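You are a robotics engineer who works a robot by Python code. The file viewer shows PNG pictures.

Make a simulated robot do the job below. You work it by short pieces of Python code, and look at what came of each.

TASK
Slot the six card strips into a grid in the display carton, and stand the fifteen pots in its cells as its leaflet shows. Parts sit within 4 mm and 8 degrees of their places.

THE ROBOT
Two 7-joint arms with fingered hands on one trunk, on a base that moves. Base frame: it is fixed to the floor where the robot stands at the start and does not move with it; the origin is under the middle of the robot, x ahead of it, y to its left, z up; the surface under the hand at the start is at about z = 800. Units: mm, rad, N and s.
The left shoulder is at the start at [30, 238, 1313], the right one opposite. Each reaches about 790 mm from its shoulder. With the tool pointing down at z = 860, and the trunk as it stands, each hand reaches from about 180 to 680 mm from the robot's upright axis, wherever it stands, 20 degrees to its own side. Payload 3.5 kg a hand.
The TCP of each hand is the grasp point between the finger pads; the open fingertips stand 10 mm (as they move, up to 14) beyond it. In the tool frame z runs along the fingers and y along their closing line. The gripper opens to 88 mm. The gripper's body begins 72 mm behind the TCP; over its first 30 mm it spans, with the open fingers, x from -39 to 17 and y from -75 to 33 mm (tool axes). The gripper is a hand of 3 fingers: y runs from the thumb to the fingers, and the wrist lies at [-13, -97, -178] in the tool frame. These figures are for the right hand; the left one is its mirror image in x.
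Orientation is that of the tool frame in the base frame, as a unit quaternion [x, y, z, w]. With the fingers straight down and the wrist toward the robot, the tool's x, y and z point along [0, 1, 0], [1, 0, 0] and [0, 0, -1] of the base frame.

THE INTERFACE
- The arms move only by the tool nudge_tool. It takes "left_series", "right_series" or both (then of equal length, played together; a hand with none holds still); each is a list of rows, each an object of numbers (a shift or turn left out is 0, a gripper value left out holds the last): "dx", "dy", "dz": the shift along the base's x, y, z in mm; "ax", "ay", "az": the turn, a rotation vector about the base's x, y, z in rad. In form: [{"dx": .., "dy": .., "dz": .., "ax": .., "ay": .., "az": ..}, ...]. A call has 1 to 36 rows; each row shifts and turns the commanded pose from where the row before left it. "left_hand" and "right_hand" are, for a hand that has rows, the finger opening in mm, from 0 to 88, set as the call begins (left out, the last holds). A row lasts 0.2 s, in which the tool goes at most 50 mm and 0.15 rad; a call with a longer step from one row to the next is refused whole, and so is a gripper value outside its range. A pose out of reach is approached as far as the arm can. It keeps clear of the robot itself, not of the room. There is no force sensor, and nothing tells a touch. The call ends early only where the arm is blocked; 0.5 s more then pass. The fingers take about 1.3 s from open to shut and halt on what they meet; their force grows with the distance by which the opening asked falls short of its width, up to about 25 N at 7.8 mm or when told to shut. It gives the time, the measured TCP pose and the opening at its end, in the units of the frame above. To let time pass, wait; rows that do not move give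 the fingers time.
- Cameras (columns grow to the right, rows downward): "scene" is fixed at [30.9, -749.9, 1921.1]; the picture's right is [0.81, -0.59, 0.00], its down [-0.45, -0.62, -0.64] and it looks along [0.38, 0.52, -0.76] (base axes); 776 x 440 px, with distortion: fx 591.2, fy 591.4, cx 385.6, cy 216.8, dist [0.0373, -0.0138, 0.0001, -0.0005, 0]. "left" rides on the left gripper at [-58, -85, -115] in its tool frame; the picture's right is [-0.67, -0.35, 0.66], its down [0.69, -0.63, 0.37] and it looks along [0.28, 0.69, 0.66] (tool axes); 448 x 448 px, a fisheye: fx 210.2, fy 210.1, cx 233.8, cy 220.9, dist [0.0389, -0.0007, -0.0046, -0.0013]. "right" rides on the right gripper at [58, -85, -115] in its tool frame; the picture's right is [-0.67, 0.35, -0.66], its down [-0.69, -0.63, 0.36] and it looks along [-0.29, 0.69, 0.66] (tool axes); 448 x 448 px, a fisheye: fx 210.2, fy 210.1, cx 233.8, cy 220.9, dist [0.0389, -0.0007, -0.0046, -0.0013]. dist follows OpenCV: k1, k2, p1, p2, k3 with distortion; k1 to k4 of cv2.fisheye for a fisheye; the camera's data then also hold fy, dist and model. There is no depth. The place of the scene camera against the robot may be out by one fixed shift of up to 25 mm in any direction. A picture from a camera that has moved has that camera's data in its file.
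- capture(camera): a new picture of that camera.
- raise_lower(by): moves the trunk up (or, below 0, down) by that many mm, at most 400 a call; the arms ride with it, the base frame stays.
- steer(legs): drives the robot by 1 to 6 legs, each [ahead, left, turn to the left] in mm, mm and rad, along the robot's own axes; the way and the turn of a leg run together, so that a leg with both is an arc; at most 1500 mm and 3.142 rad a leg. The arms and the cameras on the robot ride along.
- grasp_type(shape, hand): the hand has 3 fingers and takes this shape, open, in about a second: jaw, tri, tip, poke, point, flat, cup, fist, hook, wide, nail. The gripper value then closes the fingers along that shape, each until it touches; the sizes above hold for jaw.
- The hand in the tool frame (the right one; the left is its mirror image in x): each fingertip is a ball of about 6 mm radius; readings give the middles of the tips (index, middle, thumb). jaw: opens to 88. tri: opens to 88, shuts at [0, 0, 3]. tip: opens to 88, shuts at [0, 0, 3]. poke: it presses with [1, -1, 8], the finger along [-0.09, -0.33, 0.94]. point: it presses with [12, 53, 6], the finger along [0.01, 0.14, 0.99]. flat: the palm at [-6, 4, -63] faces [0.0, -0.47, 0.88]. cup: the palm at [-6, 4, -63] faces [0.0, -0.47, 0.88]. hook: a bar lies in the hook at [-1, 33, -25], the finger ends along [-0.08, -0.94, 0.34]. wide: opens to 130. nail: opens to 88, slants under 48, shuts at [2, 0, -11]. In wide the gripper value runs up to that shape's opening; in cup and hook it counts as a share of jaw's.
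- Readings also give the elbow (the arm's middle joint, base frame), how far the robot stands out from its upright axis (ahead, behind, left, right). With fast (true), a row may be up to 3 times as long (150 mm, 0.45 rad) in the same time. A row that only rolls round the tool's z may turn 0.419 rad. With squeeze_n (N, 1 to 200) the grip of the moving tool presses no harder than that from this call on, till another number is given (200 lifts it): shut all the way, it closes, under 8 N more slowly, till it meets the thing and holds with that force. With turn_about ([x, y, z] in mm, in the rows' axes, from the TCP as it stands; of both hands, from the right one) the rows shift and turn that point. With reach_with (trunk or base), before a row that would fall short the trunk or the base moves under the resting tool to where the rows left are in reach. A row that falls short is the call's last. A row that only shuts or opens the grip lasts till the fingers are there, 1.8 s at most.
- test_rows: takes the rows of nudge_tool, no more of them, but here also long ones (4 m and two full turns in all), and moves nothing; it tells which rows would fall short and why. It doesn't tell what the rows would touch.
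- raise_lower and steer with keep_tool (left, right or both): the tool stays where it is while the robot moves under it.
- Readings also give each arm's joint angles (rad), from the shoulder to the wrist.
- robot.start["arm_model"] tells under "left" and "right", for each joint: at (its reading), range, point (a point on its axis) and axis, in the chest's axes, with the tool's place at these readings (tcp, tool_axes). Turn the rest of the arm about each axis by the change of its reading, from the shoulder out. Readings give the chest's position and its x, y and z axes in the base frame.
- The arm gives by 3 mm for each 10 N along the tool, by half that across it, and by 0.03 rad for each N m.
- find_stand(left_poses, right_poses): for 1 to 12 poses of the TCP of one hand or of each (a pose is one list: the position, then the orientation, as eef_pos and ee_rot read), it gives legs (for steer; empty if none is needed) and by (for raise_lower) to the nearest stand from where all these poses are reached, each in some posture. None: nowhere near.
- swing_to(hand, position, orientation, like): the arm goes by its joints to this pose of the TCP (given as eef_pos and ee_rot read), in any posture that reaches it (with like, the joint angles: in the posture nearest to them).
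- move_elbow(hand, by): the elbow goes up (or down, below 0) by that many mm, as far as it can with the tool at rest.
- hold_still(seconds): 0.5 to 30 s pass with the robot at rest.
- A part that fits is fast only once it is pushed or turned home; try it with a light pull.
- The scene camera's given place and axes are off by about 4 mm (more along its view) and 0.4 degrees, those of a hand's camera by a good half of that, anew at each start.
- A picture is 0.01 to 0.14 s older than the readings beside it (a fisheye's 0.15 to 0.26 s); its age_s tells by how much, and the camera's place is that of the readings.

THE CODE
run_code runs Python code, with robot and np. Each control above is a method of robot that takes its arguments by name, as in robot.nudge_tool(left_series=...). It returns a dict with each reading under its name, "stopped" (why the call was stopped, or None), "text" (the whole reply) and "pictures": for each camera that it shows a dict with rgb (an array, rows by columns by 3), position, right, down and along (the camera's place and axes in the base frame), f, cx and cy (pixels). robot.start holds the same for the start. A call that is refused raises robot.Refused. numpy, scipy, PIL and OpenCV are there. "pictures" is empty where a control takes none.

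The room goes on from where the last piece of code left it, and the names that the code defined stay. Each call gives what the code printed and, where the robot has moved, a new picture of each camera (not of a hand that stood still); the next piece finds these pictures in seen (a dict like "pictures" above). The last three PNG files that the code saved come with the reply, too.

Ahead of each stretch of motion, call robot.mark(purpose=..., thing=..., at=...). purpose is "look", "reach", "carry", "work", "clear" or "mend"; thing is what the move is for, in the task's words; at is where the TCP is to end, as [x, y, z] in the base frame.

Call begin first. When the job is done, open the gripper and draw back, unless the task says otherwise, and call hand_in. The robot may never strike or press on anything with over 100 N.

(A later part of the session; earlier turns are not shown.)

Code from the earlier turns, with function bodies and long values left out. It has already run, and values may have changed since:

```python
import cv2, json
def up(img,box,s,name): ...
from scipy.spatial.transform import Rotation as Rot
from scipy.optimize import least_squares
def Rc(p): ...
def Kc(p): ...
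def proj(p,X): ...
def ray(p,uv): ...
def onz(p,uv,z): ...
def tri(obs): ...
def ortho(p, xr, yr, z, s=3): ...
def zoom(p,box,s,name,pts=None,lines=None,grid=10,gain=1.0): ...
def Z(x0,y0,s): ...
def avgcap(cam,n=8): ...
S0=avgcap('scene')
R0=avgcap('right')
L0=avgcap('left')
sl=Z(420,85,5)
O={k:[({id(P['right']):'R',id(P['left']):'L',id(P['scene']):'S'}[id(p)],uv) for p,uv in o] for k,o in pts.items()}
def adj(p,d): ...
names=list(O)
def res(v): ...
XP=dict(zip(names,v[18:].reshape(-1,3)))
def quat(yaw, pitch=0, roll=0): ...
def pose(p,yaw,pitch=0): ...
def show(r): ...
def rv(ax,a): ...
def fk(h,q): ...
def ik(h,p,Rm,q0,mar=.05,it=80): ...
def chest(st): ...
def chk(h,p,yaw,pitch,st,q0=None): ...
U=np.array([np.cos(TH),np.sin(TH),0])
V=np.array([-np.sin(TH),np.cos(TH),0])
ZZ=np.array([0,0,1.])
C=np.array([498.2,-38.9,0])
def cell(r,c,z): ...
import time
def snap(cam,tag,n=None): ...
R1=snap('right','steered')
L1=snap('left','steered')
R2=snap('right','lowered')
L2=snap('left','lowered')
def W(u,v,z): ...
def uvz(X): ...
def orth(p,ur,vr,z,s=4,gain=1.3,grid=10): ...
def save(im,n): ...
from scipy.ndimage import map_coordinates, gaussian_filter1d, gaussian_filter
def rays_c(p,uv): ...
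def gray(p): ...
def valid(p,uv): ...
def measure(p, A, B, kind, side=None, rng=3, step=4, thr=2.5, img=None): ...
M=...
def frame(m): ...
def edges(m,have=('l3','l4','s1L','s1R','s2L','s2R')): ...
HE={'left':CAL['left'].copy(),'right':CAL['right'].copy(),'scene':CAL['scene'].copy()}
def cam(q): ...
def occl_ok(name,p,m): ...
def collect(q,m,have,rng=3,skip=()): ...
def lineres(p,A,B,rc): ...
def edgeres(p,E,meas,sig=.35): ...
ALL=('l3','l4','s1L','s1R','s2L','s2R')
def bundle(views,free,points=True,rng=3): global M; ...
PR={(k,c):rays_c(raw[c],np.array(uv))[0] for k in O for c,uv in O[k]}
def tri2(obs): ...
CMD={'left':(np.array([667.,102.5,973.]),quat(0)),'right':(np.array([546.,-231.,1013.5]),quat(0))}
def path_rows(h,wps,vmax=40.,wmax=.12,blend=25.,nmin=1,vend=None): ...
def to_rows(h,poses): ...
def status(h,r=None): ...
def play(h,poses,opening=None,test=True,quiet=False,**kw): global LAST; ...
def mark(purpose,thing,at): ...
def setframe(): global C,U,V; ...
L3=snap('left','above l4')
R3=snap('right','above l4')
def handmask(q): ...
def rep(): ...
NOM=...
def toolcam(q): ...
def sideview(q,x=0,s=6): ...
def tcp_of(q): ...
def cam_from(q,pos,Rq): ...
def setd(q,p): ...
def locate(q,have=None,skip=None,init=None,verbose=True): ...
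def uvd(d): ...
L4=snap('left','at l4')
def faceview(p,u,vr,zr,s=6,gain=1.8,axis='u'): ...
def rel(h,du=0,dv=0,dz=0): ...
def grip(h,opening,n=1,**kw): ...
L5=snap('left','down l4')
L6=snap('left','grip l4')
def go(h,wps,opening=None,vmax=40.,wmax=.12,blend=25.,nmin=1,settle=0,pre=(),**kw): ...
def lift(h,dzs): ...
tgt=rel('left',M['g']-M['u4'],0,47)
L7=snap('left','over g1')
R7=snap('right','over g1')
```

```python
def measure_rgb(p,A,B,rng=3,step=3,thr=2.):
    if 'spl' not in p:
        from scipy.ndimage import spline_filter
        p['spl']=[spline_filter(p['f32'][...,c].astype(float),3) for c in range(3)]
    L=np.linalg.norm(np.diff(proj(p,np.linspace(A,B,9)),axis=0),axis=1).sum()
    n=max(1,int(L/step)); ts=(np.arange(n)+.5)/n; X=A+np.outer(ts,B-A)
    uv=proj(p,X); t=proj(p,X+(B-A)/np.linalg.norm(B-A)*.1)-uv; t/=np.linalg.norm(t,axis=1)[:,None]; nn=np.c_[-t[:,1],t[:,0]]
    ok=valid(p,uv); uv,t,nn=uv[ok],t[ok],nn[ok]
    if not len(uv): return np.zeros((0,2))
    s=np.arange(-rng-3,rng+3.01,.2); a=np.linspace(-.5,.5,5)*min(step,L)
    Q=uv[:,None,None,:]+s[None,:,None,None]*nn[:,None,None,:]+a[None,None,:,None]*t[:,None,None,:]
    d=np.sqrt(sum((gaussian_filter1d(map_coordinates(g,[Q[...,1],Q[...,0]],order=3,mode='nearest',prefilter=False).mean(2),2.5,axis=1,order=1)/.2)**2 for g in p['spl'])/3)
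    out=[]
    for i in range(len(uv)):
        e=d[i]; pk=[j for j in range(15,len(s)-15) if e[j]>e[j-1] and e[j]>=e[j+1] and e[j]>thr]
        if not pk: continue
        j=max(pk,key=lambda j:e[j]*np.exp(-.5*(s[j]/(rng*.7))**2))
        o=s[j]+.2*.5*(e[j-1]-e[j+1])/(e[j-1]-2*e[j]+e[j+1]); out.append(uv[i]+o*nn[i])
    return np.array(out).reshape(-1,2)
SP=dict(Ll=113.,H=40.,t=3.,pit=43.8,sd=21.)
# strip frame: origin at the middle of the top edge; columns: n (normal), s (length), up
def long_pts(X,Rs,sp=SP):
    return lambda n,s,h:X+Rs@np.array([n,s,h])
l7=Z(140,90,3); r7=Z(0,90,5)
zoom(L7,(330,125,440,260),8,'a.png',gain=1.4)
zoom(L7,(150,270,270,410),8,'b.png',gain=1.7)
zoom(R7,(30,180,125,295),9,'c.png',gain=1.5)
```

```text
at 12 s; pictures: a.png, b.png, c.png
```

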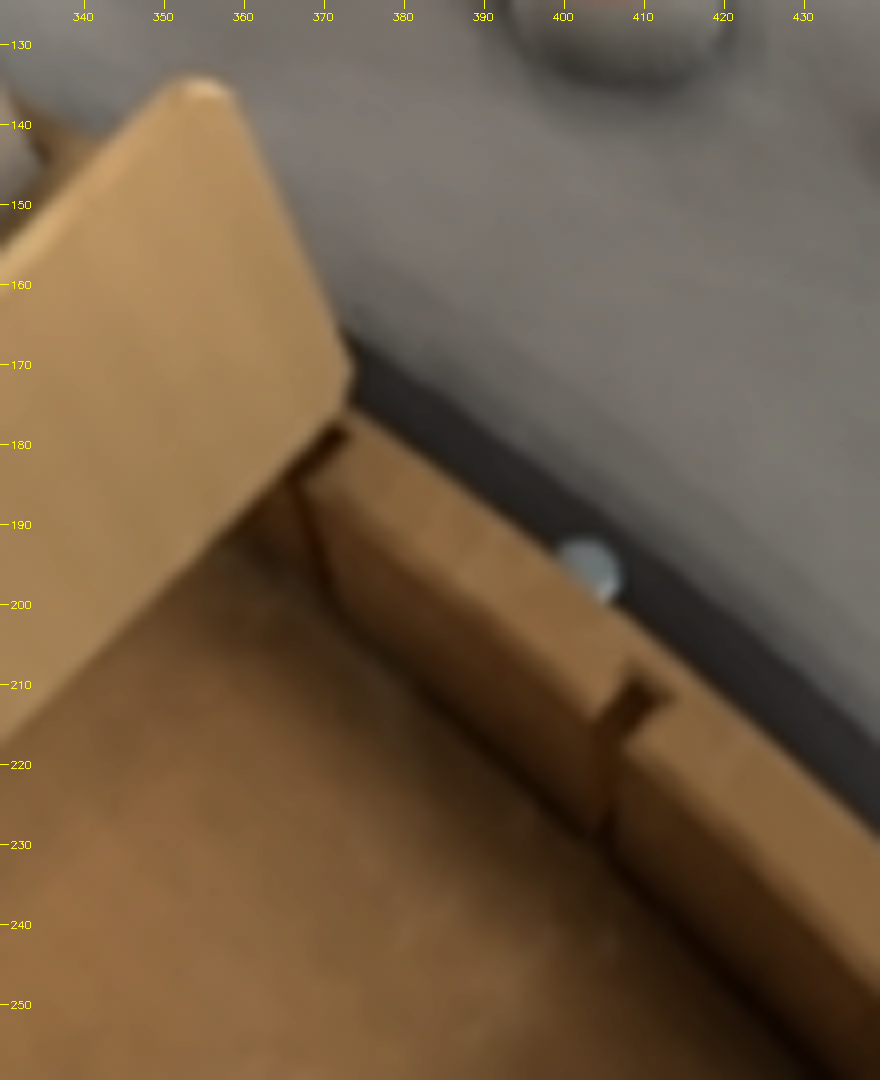

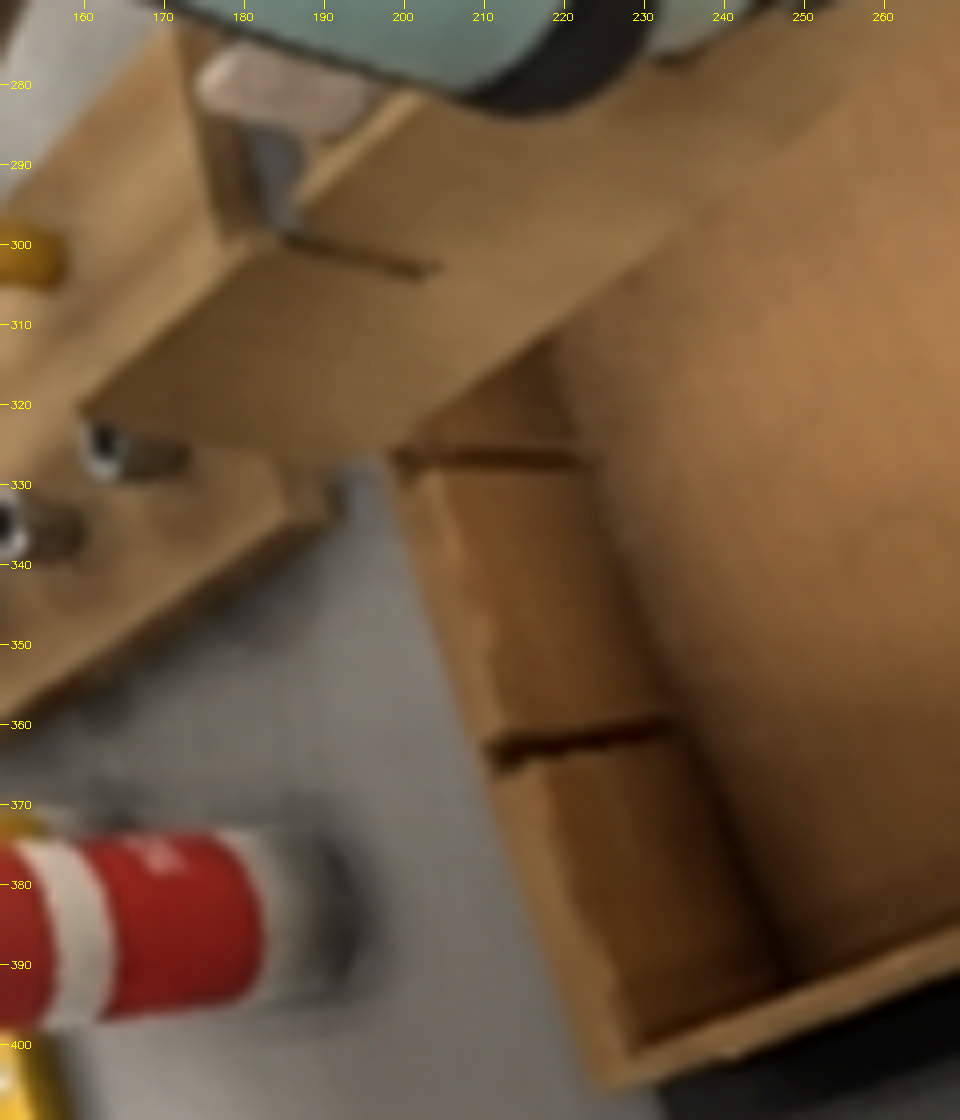

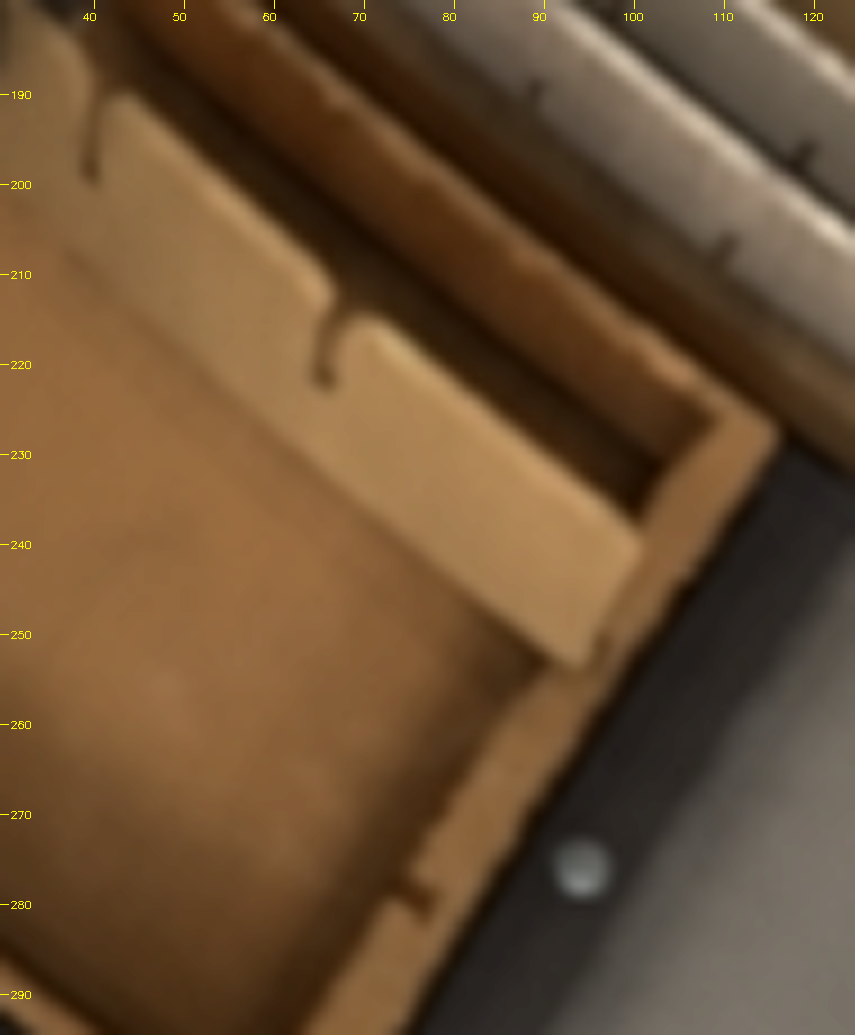

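```python
M.update(t=3.0,hs=0.)
def edges(m,have=ALL):
    w,u,v=frame(m); E={}; zt=m['zt']
    for s in(1,-1):
        for k,(a,b) in enumerate(((-64,-28),(-16,16),(28,64))):
            E['oe%d_%d'%(s,k)]=(w(a,s*m['a'],zt),w(b,s*m['a'],zt),'step',-s*v)
            E['ie%d_%d'%(s,k)]=(w(max(a,-61),s*m['ai'],zt),w(min(b,61),s*m['ai'],zt),'step',s*v)
        for k,(a,b) in enumerate(((-104,-72),(-60,-28),(-16,16),(28,60),(72,104))):
            E['ol%d_%d'%(s,k)]=(w(s*m['b'],a,zt),w(s*m['b'],b,zt),'step',-s*u)
            E['il%d_%d'%(s,k)]=(w(s*m['bi'],a,zt),w(s*m['bi'],b,zt),'step',s*u)
        for k in(1,-1): E['g%d%d'%(s,k)]=(w(k*m['g'],s*(m['ai']+.5),zt-7),w(k*m['g'],s*(m['ai']+.5),zt-22),'valley',None)
        E['pe%d'%s]=(w(-66,s*m['pa'],m['zp']),w(66,s*m['pa'],m['zp']),'step',s*v)
        E['re%d'%s]=(w(90,s*m['rv'],m['zr']),w(176,s*m['rv'],m['zr']),'any',None)
    E['pn']=(w(-m['pb'],-130,m['zp']),w(-m['pb'],130,m['zp']),'any',None)
    for k in(1,2):
        for n,s in(('L',1),('R',-1)):
            if 's%d%s'%(k,n) in have: E['s%d%s'%(k,n)]=(w(m['u%d'%k]+1.5,s*12,m['zs']),w(m['u%d'%k]+1.5,s*126,m['zs']),'step',-u)
    for k in(3,4):
        if 'l%d'%k in have:
            for j in range(-2,3): E['l%d%d'%(k,j)]=(w(m['u%d'%k]+1.5,j*44-15,m['zs']),w(m['u%d'%k]+1.5,j*44+15,m['zs']),'any',None)
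            for j in(-1.5,-.5,.5,1.5): E['t%d%g'%(k,j)]=(w(m['u%d'%k],m['vl']+j*m['pit'],m['zs']-7),w(m['u%d'%k],m['vl']+j*m['pit'],m['zs']-16),'valley',None)
    return E
def occl_ok(name,p,m):
    pu=uvz(p['position'])
    if name[:2] in('pe','re'): return int(name[2:])*pu[1]>95
    if name=='pn': return pu[0]<-50
    if name[0]=='g':
        s=-1 if name[1]=='-' else 1; k=-1 if name.endswith('-1') else 1
        return (110-s*pu[1])>.25*(pu[2]-830) and abs(pu[0]-k*22)<.7*(110-s*pu[1])
    if name[:3]=='il1': return True
    if name[:4]=='ol-1': return pu[0]>-110
    if name[0]=='t': return pu[0]<110 and abs(pu[1]-44*float(name[2:]))<.8*(160-pu[0])
    return True
def hull_mask(p,pts,dil=4):
    m=np.zeros(p['rgb'].shape[:2],np.uint8); P_=[]
    for i in range(len(pts)): P_+=list(np.linspace(pts[i],pts[(i+1)%len(pts)],15))
    cv2.fillPoly(m,[np.round(proj(p,P_)).astype(np.int32)],1)
    return cv2.dilate(m,np.ones((2*dil+1,2*dil+1),np.uint8)).astype(bool)
def Rstrip(tilt=0,roll=0,yaw=0,base=0):
    # about V (tilt), about U (roll), about z; base=90 for the short strips in the carton
    B=np.array([U,V,ZZ]).T@Rot.from_euler('z',base,degrees=True).as_matrix()
    return B@Rot.from_euler('zxy',[yaw,roll,tilt],degrees=True).as_matrix()
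M['pb']=74.; M['zp']=810.; M['zr']=815.
def polymask(pl):
    m=np.zeros((448,448),np.uint8); cv2.fillPoly(m,[np.array(pl)],1); return m.astype(bool)
L7['mask']=handmask(L7)|polymask([(155,320),(183,290),(245,235),(305,180),(352,129),(362,134),(378,172),(372,180),(280,265),(198,331),(185,333)])
R7['mask']=polymask([(0,100),(55,108),(55,160),(45,183),(105,238),(98,258),(90,257),(20,200),(0,190)])
hv=('l3','s1L','s1R','s2L','s2R')
locate(L7,have=('s1R','s2R'),skip=('ol1','il1','oe1_2','ie1_2','oe-1_2','ie-1_2')); locate(R7,have=('l3','s1R','s2R'))
locate(L6,have=hv); locate(R3,have=ALL)
for q in(L2,R2,L3): q['loose']=2.5
# use the mean of TCP reading and camera reading as the prior for the settled views
BV=[L0,R0,L1,R1,L2,L3,R3,L6,L7,R7]
free=['x','y','th','zt','a','b','ai','bi','g','zp','pa','pb','zs','u1','u2','u3','u4','vl','pit','zr','rv']
for rng in(3,2): sol,sd=bundle(BV,free,rng=rng)
rep(); setframe()
def showmeas(q,box,s,name,extra=None,gain=1.4):
    p=cam(q); E=edges(M); im=zoom(p,box,s,None,lines=[E[k][:2] for k in q['meas']]+(extra or []),gain=gain,grid=20)
    for k,(uv,rc) in q['meas'].items():
        for u in uv: cv2.circle(im,(int((u[0]-box[0]+.5)*s),int((u[1]-box[1]+.5)*s)),2,(255,0,0),-1)
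    if name: save(im,name)
    return im
showmeas(L7,(140,90,448,448),3,'a.png'); showmeas(R7,(0,90,200,340),4,'b.png'); showmeas(L6,(140,120,448,448),3,'c.png');
```

```text
left over g1 uvz [ 21.78  -0.99 887.  ] vis-cmd [-2.09 -0.27  2.16] read-cmd [-0.87  0.45  0.86] rot vis-cmd [ 0.19  0.34 -0.07] rms 0.59 n 199
right over g1 uvz [  20.66 -196.45 1011.77] vis-cmd [-0.88 -0.37 -1.73] read-cmd [-1.03 -0.16 -1.2 ] rot vis-cmd [ 0.04  0.08 -0.  ] rms 0.43 n 179
left grip l4 uvz [1.7285e+02 4.7000e-01 8.3967e+02] vis-cmd [-0.86  1.19  1.83] read-cmd [0.46 2.46 0.26] rot vis-cmd [ 0.19  0.22 -0.05] rms 0.64 n 288
right above l4 uvz [  21.38 -196.1  1011.77] vis-cmd [-0.16 -0.02 -1.73] read-cmd [-1.23 -0.13 -1.1 ] rot vis-cmd [-0.07  0.27 -0.02] rms 0.49 n 252
0.6535670001971735
x=500.04(1.56) y=-40.58(1.49) th=7.88(0.16) zt=840.51(1.75) a=118.43(0.47) b=68.74(0.28) ai=108.17(0.44) bi=64.59(0.26) g=21.99(0.33) zp=815.16(2.25) pa=137.20(0.58) pb=69.72(0.31) zs=850.02(1.77) u1=99.04(0.41) u2=122.63(0.52) u3=146.00(0.63) u4=168.57(0.76) vl=0.63(0.19) pit=43.76(0.22) zr=693.88(25.18) rv=142.47(1.28)
left [-1.   0.8 -0.4] [ 0.1  -0.18  0.04]
right [0.6 0.8 1.2] [0.15 0.17 0.03]
scene [-3.4 -7.4 26.6] [-0.16  0.18 -0.01]
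left start [-0.9  0.3 -0.1] [-0.03 -0.16 -0.02] [ -59.3  -84.5 -114.9]
right start [ 0.9 -0.9  0.8] [-0.05 -0.01 -0.12] [  57.7  -84.5 -114. ]
left steered [ 3.8  4.3 -5.3] [-0.77  1.23  0.15] [ -59.6  -86.3 -117.1]
right steered [-6.2 -0.9  1. ] [0.44 0.4  0.15] [  58.   -85.3 -114.9]
left lowered [ 5.4  0.2 -5.2] [-0.57  0.76  0.19] [ -56.6  -85.3 -115.9]
left above l4 [ 2.3  0.4 -2.3] [-0.71  0.75  0.31] [ -58.5  -85.1 -115.1]
right above l4 [-0.3 -0.1 -0.3] [0.08 0.03 0.08] [  57.4  -83.7 -115.5]
left grip l4 [ 0.5 -0.2  0.2] [ 0.07 -0.03  0.09] [ -59.1  -86.7 -115.9]
left over g1 [-0.9  0.2  1.4] [ 0.22 -0.03 -0.28] [ -58.2  -86.1 -115.2]
right over g1 [ 0.   0.1 -0.3] [-0.01 -0.    0.02] [  57.4  -83.7 -115.5]
at 12 s; pictures: a.png, b.png, c.png
```

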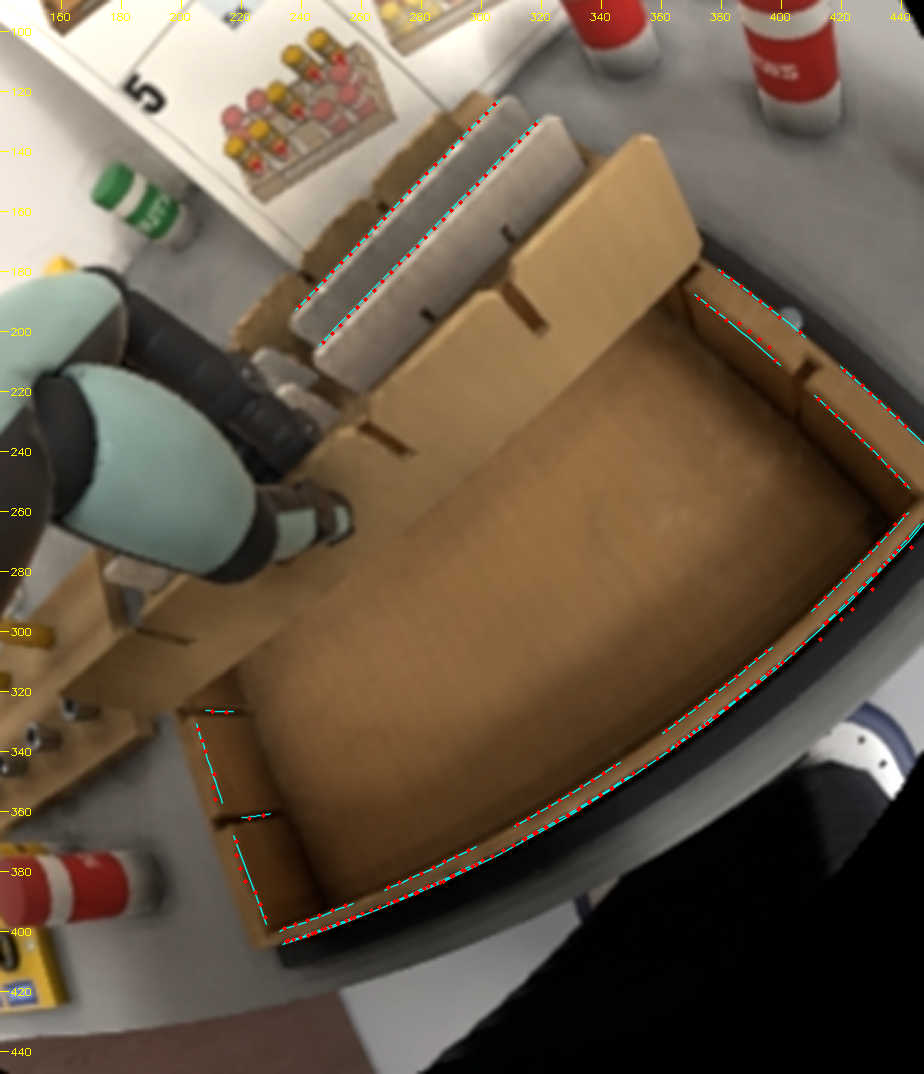

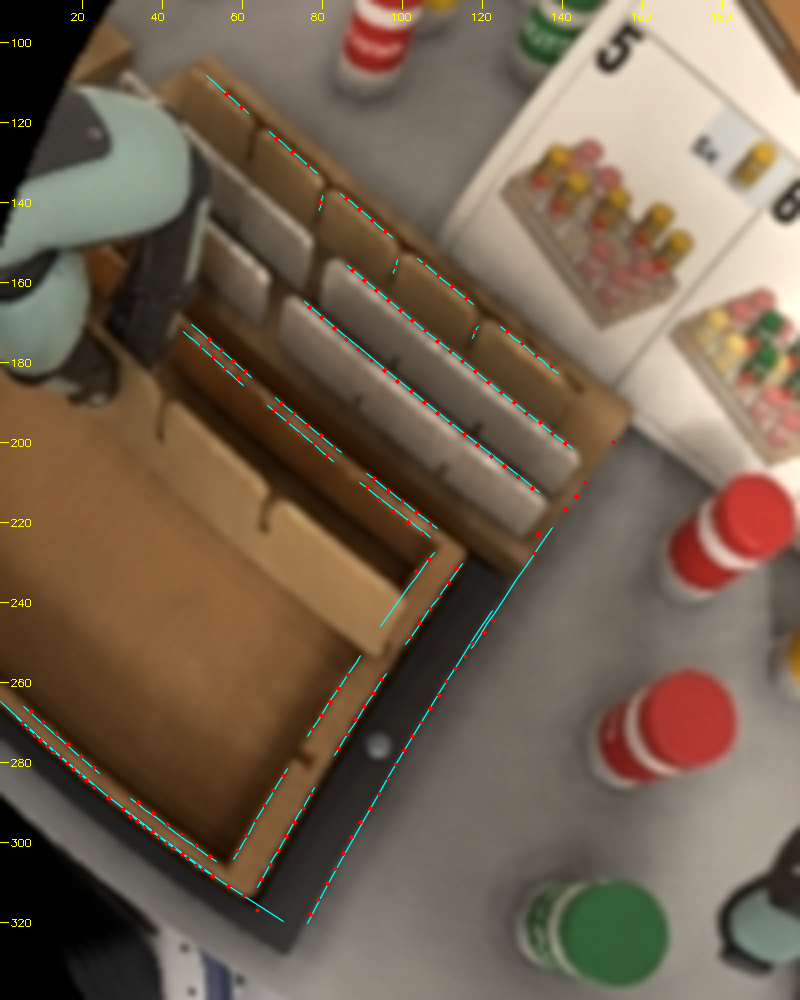

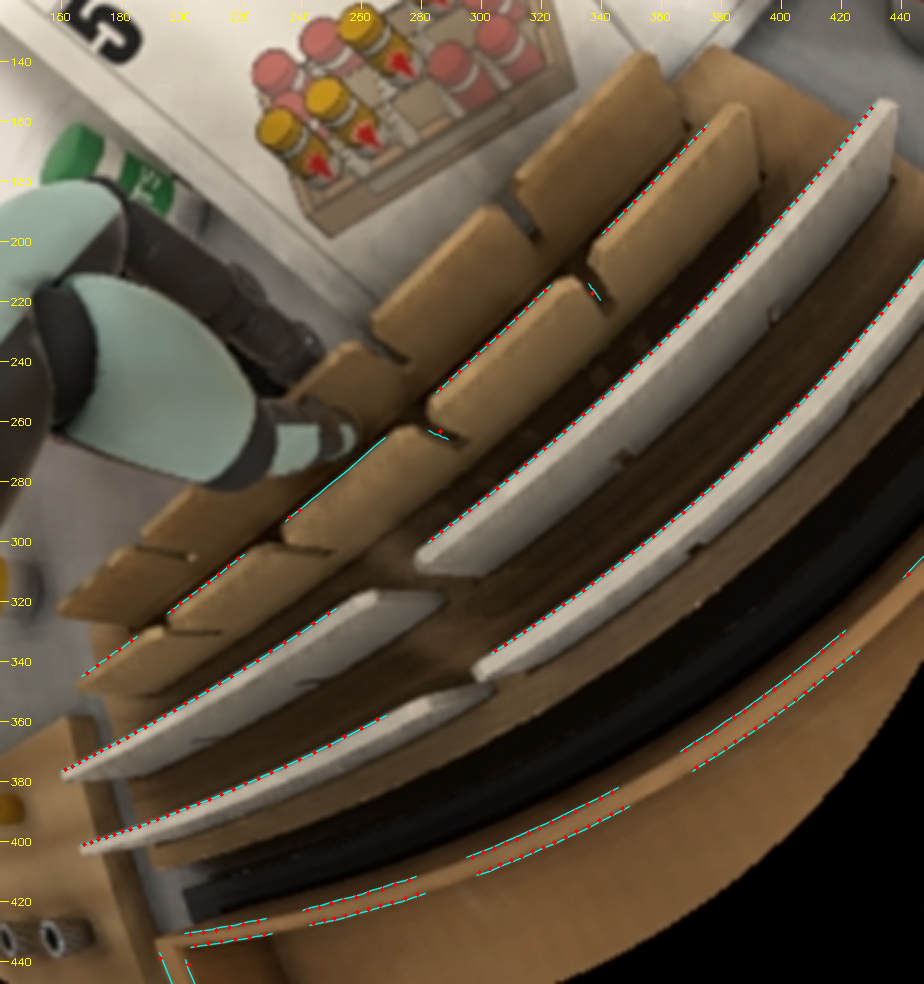

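```python
M.update(x=497.6,y=-39.9,th=7.95,zt=839.2,zs=846.5,u1=99.3,u2=123.3,u3=147.4,u4=171.5,zp=812,zr=815,rv=139,vl=0.,lu=0.,lt=0.,ly=0.); setframe()
HE.update(left=np.r_[.1,2.5,-.7,np.radians([.03,-.17,0])],right=np.r_[1.1,-.5,1.3,np.radians([-.2,-.05,-.2])])
_edges=edges
def edges(m,have=ALL): return {k:e for k,e in _edges(m,have).items() if k[:2] not in('re','pn','pe')}
for q in BV: q['d']=np.zeros(6)
L1['d']=np.r_[Rc(L1)@np.array([-3,2.7,2]),0,0,0]; R1['d']=np.r_[Rc(R1)@np.array([-4,1,2]),0,0,0]
# leaflet plane
A0=XP['lfTL']; B0=onz(cam(dict(S0,cam='scene')),sl(753,1162),801); print(uvz(A0),uvz(XP['lfTR']),uvz(B0))
LE1=(XP['lfTR']-A0); LE1[2]=0; LE1/=np.linalg.norm(LE1); LE2=B0-A0; LE2-=LE1*(LE2@LE1); print(np.linalg.norm(LE2)); LE2/=np.linalg.norm(LE2); LN=np.cross(LE1,LE2)
def lplane(m):
    Rq=Rot.from_rotvec(np.radians(m['lt'])*LE1+np.radians(m['ly'])*LE2).as_matrix()
    O_=A0+LE1*120+LE2*200+LN*m['lu']; e1=Rq@LE1; e2=Rq@LE2
    return O_-120*e1-200*e2,e1,e2,np.cross(e1,e2)
LS=1.0
def lortho(q):
    p=cam(q); O_,e1,e2,n=lplane(M); a,b=np.meshgrid(np.arange(-10,430,1/LS),np.arange(-10,310,1/LS))
    X=O_+a.reshape(-1,1)*e1+b.reshape(-1,1)*e2; uv=proj(p,X); ok=valid(p,uv).reshape(a.shape); uv=uv.astype(np.float32)
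    im=cv2.remap(q['f32'],uv[:,0].reshape(a.shape),uv[:,1].reshape(a.shape),cv2.INTER_CUBIC); return im,ok
ims=[np.clip(lortho(q)[0],0,255).astype(np.uint8) for q in [L0,R0,L1,R1,L2,L3,R3,L6,L7]]
save(np.vstack([np.hstack(ims[i:i+3]) for i in(0,3,6)]),'a.png')
```

```text
[ 334.00383968  -17.69484666 1064.91746989] [ 333.95586753 -435.76499587 1066.47206667] [ 188.47669847 -428.49664393  801.        ]
301.3583613064755
at 12 s; pictures: a.png
```

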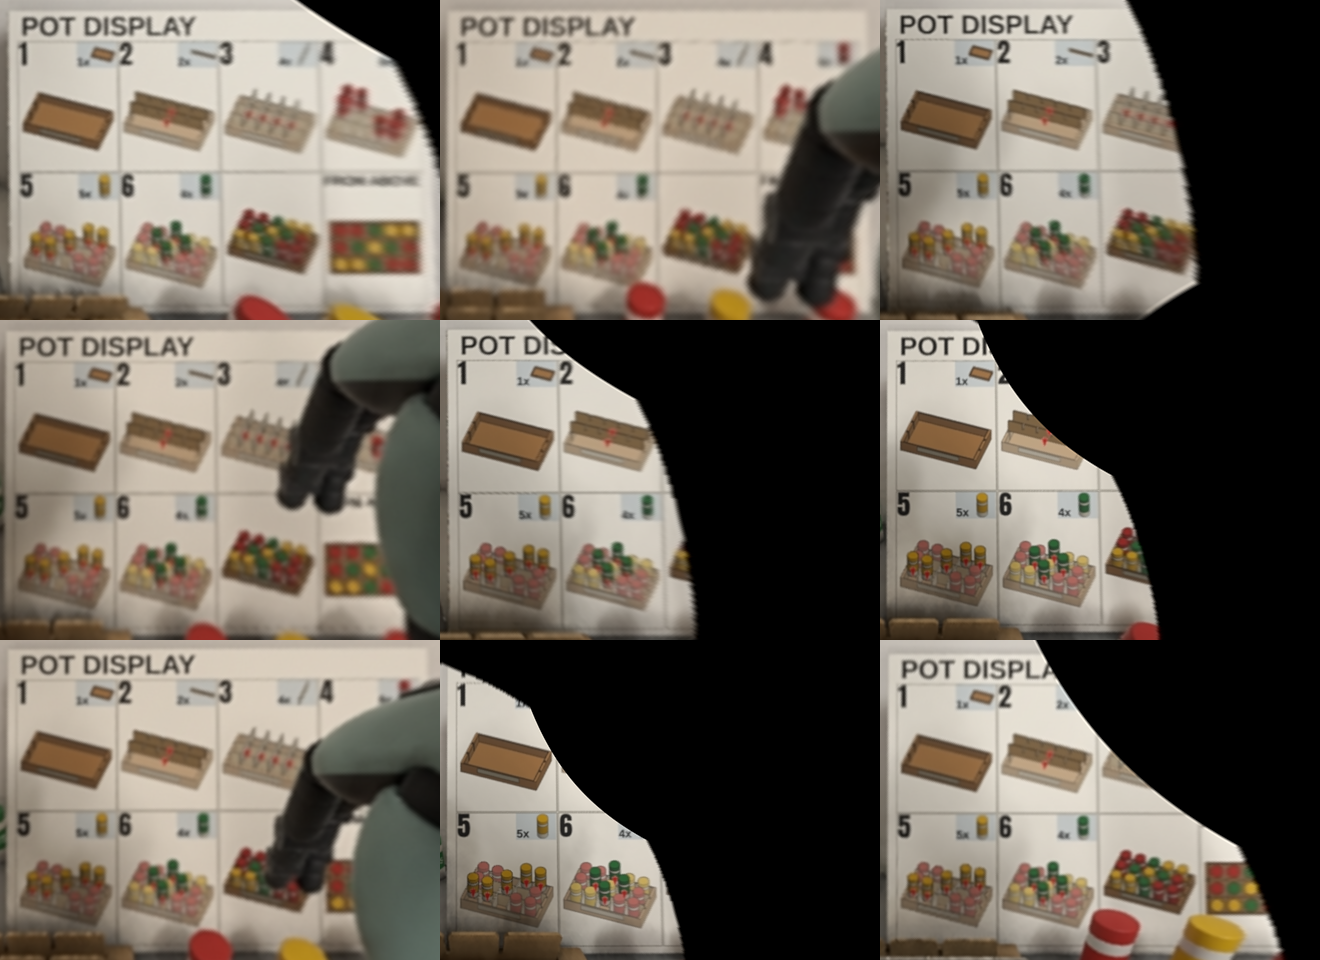

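```python
def hp(im,s=1.6):
    g=im.mean(2); return (gaussian_filter(g,s)-gaussian_filter(g,8)).astype(np.float32)
REF,REFok=lortho(L0); REFh=hp(REF)
FE=[(35,28),(80,28),(130,28),(180,28),(28,55),(105,55),(128,55),(205,55),(228,55),(305,55),(330,55),(35,115),(60,100),(100,135),(135,115),(165,118),(200,135),(250,110),(285,120),(350,100),(390,128),(28,185),(103,185),(128,185),(204,185),(345,182),(400,182),(42,245),(70,243),(98,238),(145,243),(178,238),(250,228),(295,245),(345,232),(405,232)]
def lmatch(q,sr=7,hw=14):
    im,ok=lortho(q); h=hp(im); p=cam(q); O_,e1,e2,n=lplane(M); ids=[]; uvs=[]
    for i,(x,y) in enumerate(FE):
        if x-hw-sr<0 or y-hw-sr<0 or not ok[y-hw-3:y+hw+4,x-hw-3:x+hw+4].all() or x+hw+sr+1>h.shape[1]: continue
        c=cv2.matchTemplate(h[y-hw-sr:y+hw+sr+1,x-hw-sr:x+hw+sr+1],REFh[y-hw:y+hw+1,x-hw:x+hw+1],cv2.TM_CCOEFF_NORMED)
        j,k=np.unravel_index(c.argmax(),c.shape)
        if c[j,k]<.88 or j in(0,2*sr) or k in(0,2*sr): continue
        n3=c[j-1:j+2,k-1:k+2]; g=np.array([n3[1,2]-n3[1,0],n3[2,1]-n3[0,1]])/2
        hxy=(n3[2,2]+n3[0,0]-n3[0,2]-n3[2,0])/4; H=np.array([[n3[1,0]-2*n3[1,1]+n3[1,2],hxy],[hxy,n3[0,1]-2*n3[1,1]+n3[2,1]]])
        d=-np.linalg.solve(H,g)
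        if np.abs(d).max()>1.2: continue
        ids.append(i); uvs.append(proj(p,O_+(x+k-sr+d[0]-10)*e1+(y+j-sr+d[1]-10)*e2)[0])
    return np.array(ids,int),(rays_c(q,np.array(uvs)) if ids else np.zeros((0,3)))
def lhit(p,pl,rc):
    O_,e1,e2,n=pl; d=rc@Rc(p); t=((O_-p['position'])@n)/(d@n); X=p['position']+d*t[:,None]-O_
    return np.c_[X@e1,X@e2],t/p['f']
FP=np.array(FE,float)-10
def prior_d(q):
    # readings of TCP and camera, averaged
    if 'p0' not in q:
        Rt=Rot.from_quat(q['quat']).as_matrix(); t=q['tcp'] if 'cmd' not in q else (q['tcp']+q['cmd'][0])/2
        q['p0']=np.r_[.7*Rc(q)@(t+Rt@(NOM[q['cam']][0])-q['position']),0,0,0]
    return q['p0']
def bundle(views,free,rng=3):
    global M,FP
    for q in views:
        q['meas']=collect(q,M,q.get('have',ALL),rng,q.get('skip',())); q['lm']=lmatch(q)
    pn=[k for k in names if k not in('NR','FR','FL','NL','s2L','s2R','s3L','s4L','gR1','gR2','gL1','gL2')]
    nf=len(free); slm=lmatch(S0); keep={}
    def unpack(x):
        m=dict(M); m.update(zip(free,x[:nf])); he={c:x[nf+6*i:nf+6*i+6] for i,c in enumerate(('scene','right','left'))}
        return m,he,x[nf+18:].reshape(-1,6)
    def f(x):
        m,he,d=unpack(x); E=edges(m); pl=lplane(m); r=[]; cs={}; hits=[]
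        for q,dd in zip(views,d):
            p=adj(q,he[q['cam']]+dd); cs[id(q)]=p; r.append(edgeres(p,E,q['meas'])); hits.append((q['lm'][0],)+lhit(p,pl,q['lm'][1]))
        c3={'S':adj(S0,he['scene']),'R':cs[id(R0)],'L':cs[id(L0)]}; hits.append((slm[0],)+lhit(c3['S'],pl,slm[1]))
        sm=np.zeros((len(FE),2)); sw=np.zeros(len(FE))+1e-9
        for i,h,s in hits: sm[i]+=h/s[:,None]**2; sw[i]+=1/s**2
        mean=sm/sw[:,None]; keep['fp']=mean
        for i,h,s in hits: r.append(((h-mean[i])/s[:,None]/.3).ravel())
        for k in pn: r.append(tri2([(c3[c],PR[k,c]) for c,uv in O[k]])[1]/.45)
        r.append(he['scene']/np.r_[[14]*3,[.005]*3])
        for c in('right','left'): r.append(he[c]/np.r_[[1.6]*3,[.004]*3])
        # fingertips seen by the left camera
        t=dict(L3); t['position']=NOM['left'][0]; t['right'],t['down'],t['along']=NOM['left'][1]
        r.append(((proj(adj(t,he['left']),L3['tips'][:2])-np.array([[244.8,241.5],[233.2,252.2]]))/.8).ravel())
        for q,dd in zip(views,d): r.append((dd-prior_d(q))/np.r_[[.8*q.get('loose',1)]*3,[.002]*3])
        return np.concatenate(r)
    x0=np.r_[[M[k] for k in free],HE['scene'],HE['right'],HE['left'],np.concatenate([q['d'] for q in views])]
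    sol=least_squares(f,x0,loss='soft_l1',x_scale='jac',max_nfev=12); f(sol.x); FP=keep['fp']
    M,he,d=unpack(sol.x); HE.update(he)
    for q,dd in zip(views,d): q['d']=dd.copy()
    return sol,np.sqrt(np.diag(np.linalg.pinv(sol.jac.T@sol.jac)))
S0['cam']='scene'
free=['x','y','th','zt','a','b','ai','bi','g','zs','u1','u2','u3','u4','vl','pit','lu','lt','ly']
t0=time.time()
for rng in(3,2): sol,sd=bundle(BV,free,rng=rng)
rep(); setframe(); print(time.time()-t0,[len(q['lm'][0]) for q in BV])
save(np.hstack([showmeas(L7,(140,90,448,448),3,None),showmeas(L3,(140,90,448,448),3,None)]),'a.png')
```

```text
0.5750746541843926
x=497.89(1.12) y=-39.65(0.88) th=7.91(0.14) zt=837.76(1.46) a=118.97(0.36) b=68.96(0.21) ai=108.64(0.33) bi=64.78(0.20) g=22.08(0.29) zs=846.38(1.45) u1=99.61(0.31) u2=123.63(0.38) u3=147.54(0.45) u4=168.02(0.51) vl=0.33(0.17) pit=43.93(0.18) lu=-2.81(1.82) lt=-1.20(0.15) ly=0.10(0.14)
left [ 0.4  3.8 -1.2] [ 0.19 -0.28 -0.01]
right [0.4 0.6 1.7] [-0.15 -0.04 -0.13]
scene [-5.7 -9.5 15.3] [-0.34  0.23 -0.01]
left start [-0.5  0.9 -0.4] [-0.11 -0.04  0.01] [ -59.3  -84.5 -114.9]
right start [-0.2 -0.3  1.3] [-0.01  0.02 -0.12] [  57.7  -84.5 -114. ]
left steered [-3.9  2.2  0.2] [ 0.01 -0.02 -0.  ] [ -59.6  -86.3 -117.1]
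right steered [-3.  -0.4  2.1] [0.09 0.05 0.01] [  58.   -85.3 -114.9]
left lowered [ 2.   0.1 -2. ] [ 0.02  0.07 -0.02] [ -56.6  -85.3 -115.9]
left above l4 [-0.  -0.5 -2. ] [ 0.04 -0.08  0.03] [ -58.5  -85.1 -115.1]
right above l4 [-0.2  0.5 -0.5] [-0.05 -0.06  0.03] [  57.4  -83.7 -115.5]
left grip l4 [ 1.6  0.2 -0.3] [ 0.05 -0.02  0.09] [ -59.1  -86.7 -115.9]
left over g1 [ 0.1 -0.1  0.4] [ 0.01  0.02 -0.15] [ -58.2  -86.1 -115.2]
right over g1 [-0.5  0.6 -0.2] [-0.05 -0.02  0.02] [  57.4  -83.7 -115.5]
79.85113739967346 [33, 30, 26, 27, 15, 14, 28, 10, 23, 28]
at 12 s; pictures: a.png
```

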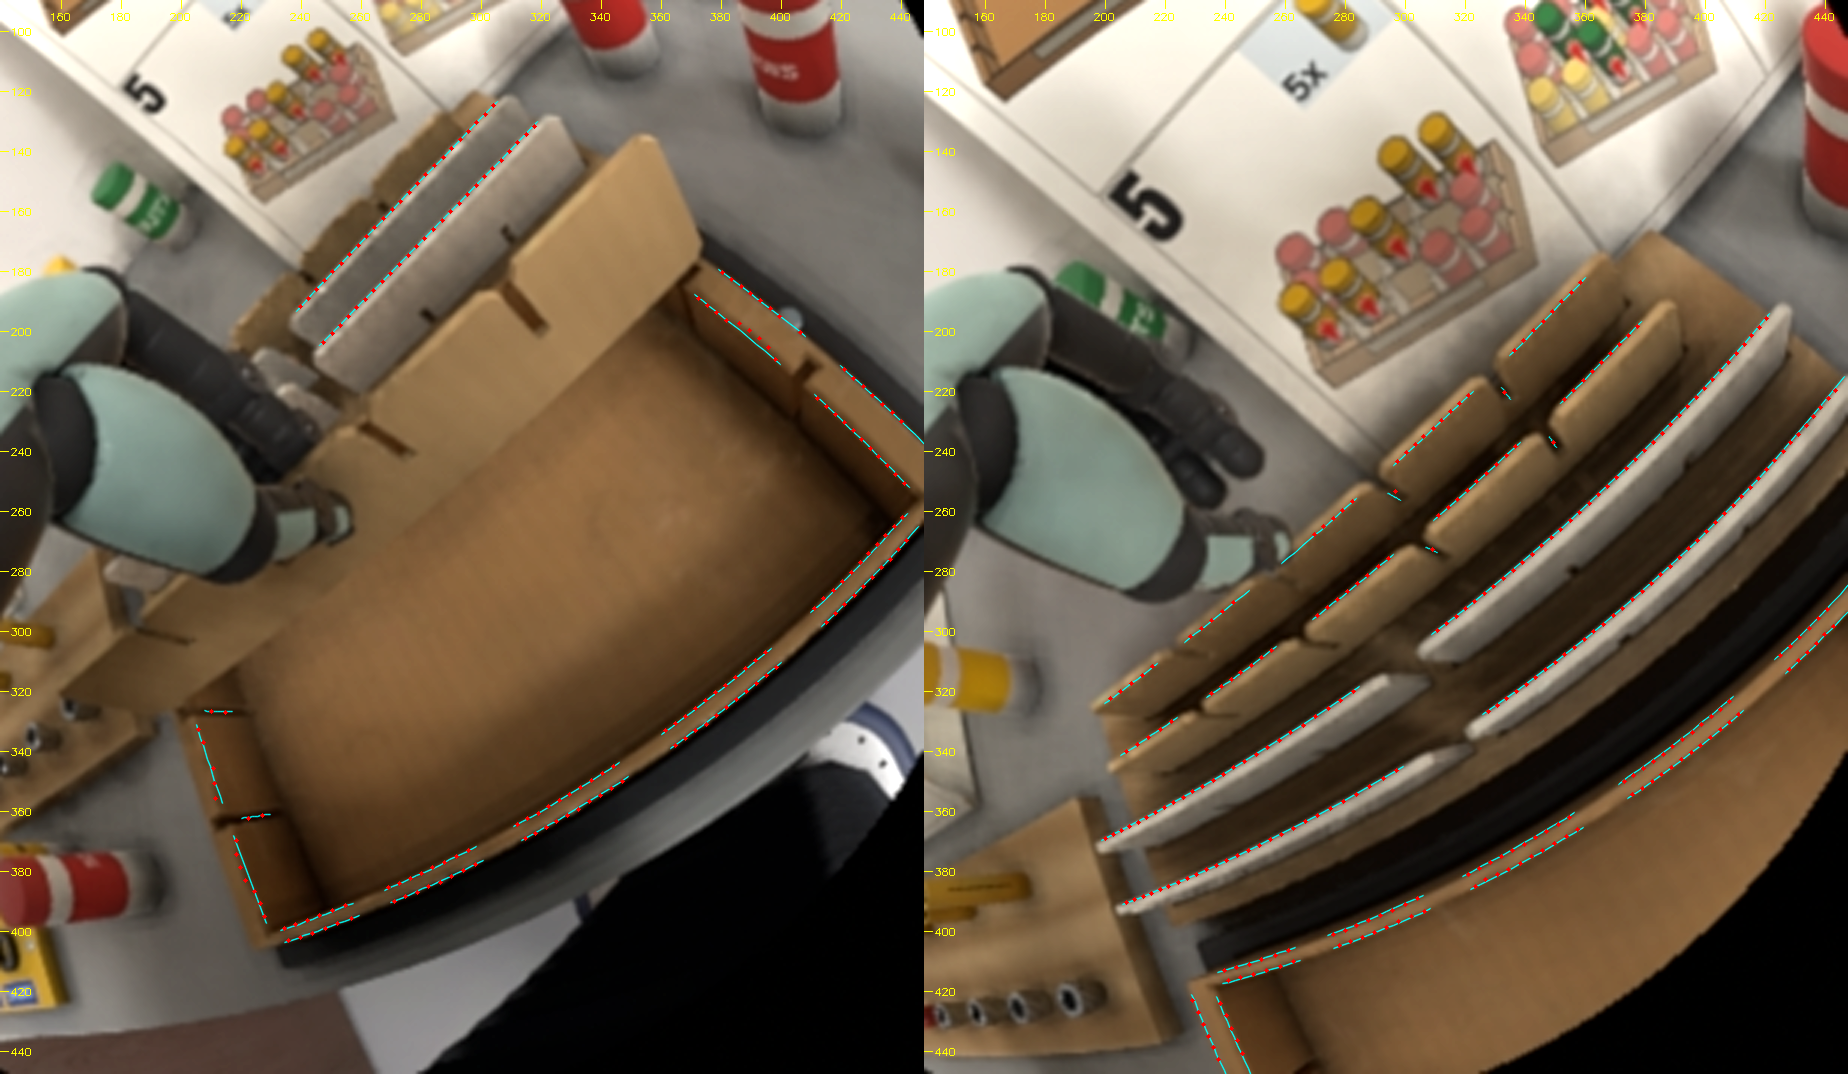

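```python
M['u4']=171.5; M['g']=22.
def locate(q,have=None,skip=None,verbose=True):
    if have is not None: q['have']=have
    if skip is not None: q['skip']=skip
    h=q['cam']; q.setdefault('cmd',CMD[h])
    if 'mask' not in q: q['mask']=handmask(q)
    d0=prior_d(q); q['d']=d0.copy(); E=edges(M); pl=lplane(M)
    for rng in(3,2,1.5):
        if rng>1.6: q['lm']=lmatch(q)
        q['meas']=collect(q,M,q.get('have',ALL),rng,q.get('skip',()))
        def f(d):
            p=adj(q,HE[h]+d); a,s=lhit(p,pl,q['lm'][1])
            return np.r_[edgeres(p,E,q['meas']),((a-FP[q['lm'][0]])/s[:,None]/.35).ravel(),(d-d0)/np.r_[[1.2]*3,[.002]*3]]
        s=least_squares(f,q['d'],loss='soft_l1',x_scale='jac'); q['d']=s.x
    pos,Rq=tcp_of(q); q['vis']=(pos,Rq)
    if verbose: print(h,q['tag'],'uvz',uvz(pos).round(2).tolist(),'vis-cmd',uvd(pos-q['cmd'][0]).round(2),'read-cmd',uvd(q['tcp']-q['cmd'][0]).round(2),'rot vis-cmd',np.degrees(uvd((Rq*q['cmd'][1].inv()).as_rotvec())).round(2),'rms %.2f n %d lf %d'%(np.sqrt(np.mean(s.fun**2)),len(s.fun),len(q['lm'][0])))
    return pos,Rq
SP=dict(Ll=113.5,H=40.,t=3.,sd=20.,Ls=63.5,w=1.8)
def strip_edges(X,Rs,sp,kind,campos):
    f=lambda n,s,h:X+Rs@np.array([n,s,h]); c=Rs.T@(campos-X); sn=np.sign(c[0])*sp['t']/2; E={}; H=sp['H']
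    L=sp['Ll'] if kind=='long' else sp['Ls']; slots=[-66,-22,22,66] if kind=='long' else [-22,22]
    bs=[-L]+slots+[L]
    for i in range(len(bs)-1):
        a,b=bs[i]+6,bs[i+1]-6
        E['top%d'%i]=(f(-sn,a,0),f(-sn,b,0)); E['bot%d'%i]=(f(sn,a,-H),f(sn,b,-H))
    def sil(s,sg): # silhouette of an end face with outward direction sg
        return -sn if (c[1]-s)*sg>0 else sn
    for sg in(1,-1): E['end%d'%sg]=(f(sil(sg*L,sg),sg*L,-6),f(sil(sg*L,sg),sg*L,-H+6))
    h0,h1=(-7,-sp['sd']+2) if kind=='long' else (-H+7,-H+sp['sd']-2)
    for s in slots:
        if abs(c[1]-s)<.6*abs(c[0]):
            for sg in(1,-1):
                e=s-sg*sp['w']; E['sl%d_%d'%(s,sg)]=(f(sil(e,sg),e,h0),f(sil(e,sg),e,h1))
    return E
def fit_strip(views,x0,kind,base=0,dims=(),rngs=(4,2.5,1.5),skip=(),prior=(3,3,2,10,3,3)):
    x=np.r_[x0,[SP[k] for k in dims]].astype(float); xp=x.copy(); cs=[]
    for q in views:
        p=cam(q); p['mask']=q.get('smask',handmask(q)); cs.append(p)
    def un(x):
        sp=dict(SP); sp.update(zip(dims,x[6:])); return W(*x[:3]),Rstrip(*x[3:6],base=base),sp
    for rng in rngs:
        X,Rs,sp=un(x); ms=[]
        for p in cs:
            m={}
            for k,(A,B) in strip_edges(X,Rs,sp,kind,p['position']).items():
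                if (p['cam'],k) in skip or (rng>2.6 and k[:2]=='sl'): continue
                uv=measure_rgb(p,A,B,rng=min(rng,1.6) if k[:2]=='sl' else rng)
                if len(uv): m[k]=(uv,rays_c(p,uv))
            ms.append(m)
        def f(x):
            X,Rs,sp=un(x); r=[]
            for p,m in zip(cs,ms):
                E=strip_edges(X,Rs,sp,kind,p['position']); E0=p['E0']
                r.append(edgeres(p,{k:E.get(k,E0[k]) for k in m},m))
            return np.concatenate(r+[(x-xp)/np.r_[prior,[1.5]*len(dims)]])
        for p in cs: p['E0']=strip_edges(X,Rs,sp,kind,p['position'])
        s=least_squares(f,x,loss='soft_l1',x_scale='jac'); x=s.x
    sd=np.sqrt(np.diag(np.linalg.pinv(s.jac.T@s.jac))); X,Rs,sp=un(x); L=sp['Ll'] if kind=='long' else sp['Ls']
    print('strip u,v,z,tilt,roll,yaw',x.round(2).tolist(),'sd',sd.round(2).tolist(),'rms %.2f'%np.sqrt(np.mean(s.fun**2)))
    print('  bottom ends',[uvz(X+Rs@np.array([0,sg*L,-sp['H']])).round(1).tolist() for sg in(1,-1)])
    return dict(x=x,X=X,Rs=Rs,sp=sp,cs=cs,ms=ms,kind=kind)
def showfit(F,i,box,s,gain=1.4):
    p=F['cs'][i]; E=strip_edges(F['X'],F['Rs'],F['sp'],F['kind'],p['position']); im=zoom(p,box,s,None,lines=list(E.values()),gain=gain,grid=20)
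    for k,(uv,rc) in F['ms'][i].items():
        for u in uv: cv2.circle(im,(int((u[0]-box[0]+.5)*s),int((u[1]-box[1]+.5)*s)),2,(255,0,0),-1)
    return im
locate(L7); locate(R7)
a=tri([(cam(L7),(321,199)),(cam(R7),(65.5,222))]); b=tri([(cam(L7),(276.5,240)),(cam(R7),(39.6,199.5))]); print(uvz(a[0]),a[1],uvz(b[0]),b[1])
a=tri([(cam(L7),(373,175)),(cam(R7),(94.5,254.5))]); print(uvz(a[0]),a[1])
a=tri([(cam(L7),(355,134)),(cam(R7),(101.5,239))]); print(uvz(a[0]),a[1])
R7['smask']=polymask([(0,100),(55,108),(55,160),(42,183),(28,192),(0,190)])
F=fit_strip([L7,R7],[24,0,893,12,0,0],'long',dims=('Ll','H'),rngs=(5,4,2.5,1.5))
save(np.hstack([showfit(F,0,(140,110,400,360),4),showfit(F,1,(0,150,125,275),8)]),'a.png')
```

```text
left over g1 uvz [21.61, -0.77, 886.6] vis-cmd [-1.63  0.02  1.76] read-cmd [-0.87  0.45  0.86] rot vis-cmd [ 0.07  0.15 -0.07] rms 0.48 n 239 lf 23
right over g1 uvz [20.68, -196.62, 1012.51] vis-cmd [-0.64 -0.47 -0.99] read-cmd [-1.03 -0.16 -1.2 ] rot vis-cmd [-0.04  0.06  0.05] rms 0.40 n 201 lf 28
[ 17.6310137  -67.77538645 877.7260037 ] [array([-1., -0.]), array([0.1, 0.6])] [ 17.96430709 -25.25127436 878.19195553] [array([-0.5,  0.1]), array([0.1, 0.3])]
[  16.31390327 -115.02639127  848.88481736] [array([0.7, 0.1]), array([ 0. , -0.4])]
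[  22.52905091 -114.63453696  894.29140688] [array([-1. , -0.1]), array([0. , 0.6])]
strip u,v,z,tilt,roll,yaw [25.34, 9.47, 891.68, 7.56, -2.6, -2.8, 123.06, 41.71] sd [0.48, 1.21, 0.62, 0.78, 0.31, 0.28, 1.11, 0.72] rms 0.96
  bottom ends [[25.1, 130.4, 844.1], [14.6, -115.2, 856.7]]
at 12 s; pictures: none, as the robot has not moved
```

```python
def init_from_pts(obs,x0,base=0):
    def f(x):
        X=W(*x[:3]); Rs=Rstrip(*x[3:6],base=base)
        return np.concatenate([proj(p,X+Rs@np.array(loc))[0]-uv for p,loc,uv in obs]+[(x-x0)/np.array([3,3,2,10,3,3])*.7])
    s=least_squares(f,np.array(x0,float)); print(s.x.round(2),s.fun.round(1)); return s.x
pL,pR=cam(L7),cam(R7)
x=init_from_pts([(pL,(-1.5,-66,-20),(321,199.5)),(pL,(-1.5,-22,-20),(277,240.5)),(pL,(-1.5,66,-20),(204,303.5)),(pL,(-1.5,-113.5,-35),(373.8,170.5)),(pL,(-1.5,-111,-40),(372.5,176.3)),(pL,(-1.5,-113.5,-5),(359,137)),(pL,(0,111,0),(159.5,320)),(pL,(-1.5,111,-40),(194,326.5)),
 (pR,(-1.5,-66,-20),(65.5,223)),(pR,(-1.5,-22,-20),(39.6,200)),(pR,(-1.5,-111,-40),(93,254))],[22,-1,893,8,0,0])
F=fit_strip([L7,R7],x,'long',dims=('Ll','H'),rngs=(2,1.5,1.5))
save(np.hstack([showfit(F,0,(140,110,400,360),4),showfit(F,1,(0,150,125,275),8)]),'fit1.png')
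```

```text
[ 2.4890e+01 -1.9300e+00  8.9311e+02  1.0100e+01 -1.9000e-01 -1.3400e+00] [ 0.3  0.9 -0.1  1.2 -0.4  0.1 -0.5 -2.5  0.6 -1.9  0.4  2.6  0.5 -1.9
 -0.8  1.7  0.6  0.3  0.5 -0.1 -0.4 -0.5  0.7 -0.2  0.   0.1 -0.  -0.3]
strip u,v,z,tilt,roll,yaw [23.49, -1.54, 895.53, 7.29, -0.42, -1.38, 113.07, 42.53] sd [0.27, 0.14, 0.34, 0.68, 0.15, 0.11, 0.25, 0.63] rms 0.58
  bottom ends [[20.7, 111.2, 852.2], [15.5, -114.9, 854.5]]
at 12 s; pictures: none, as the robot has not moved
```

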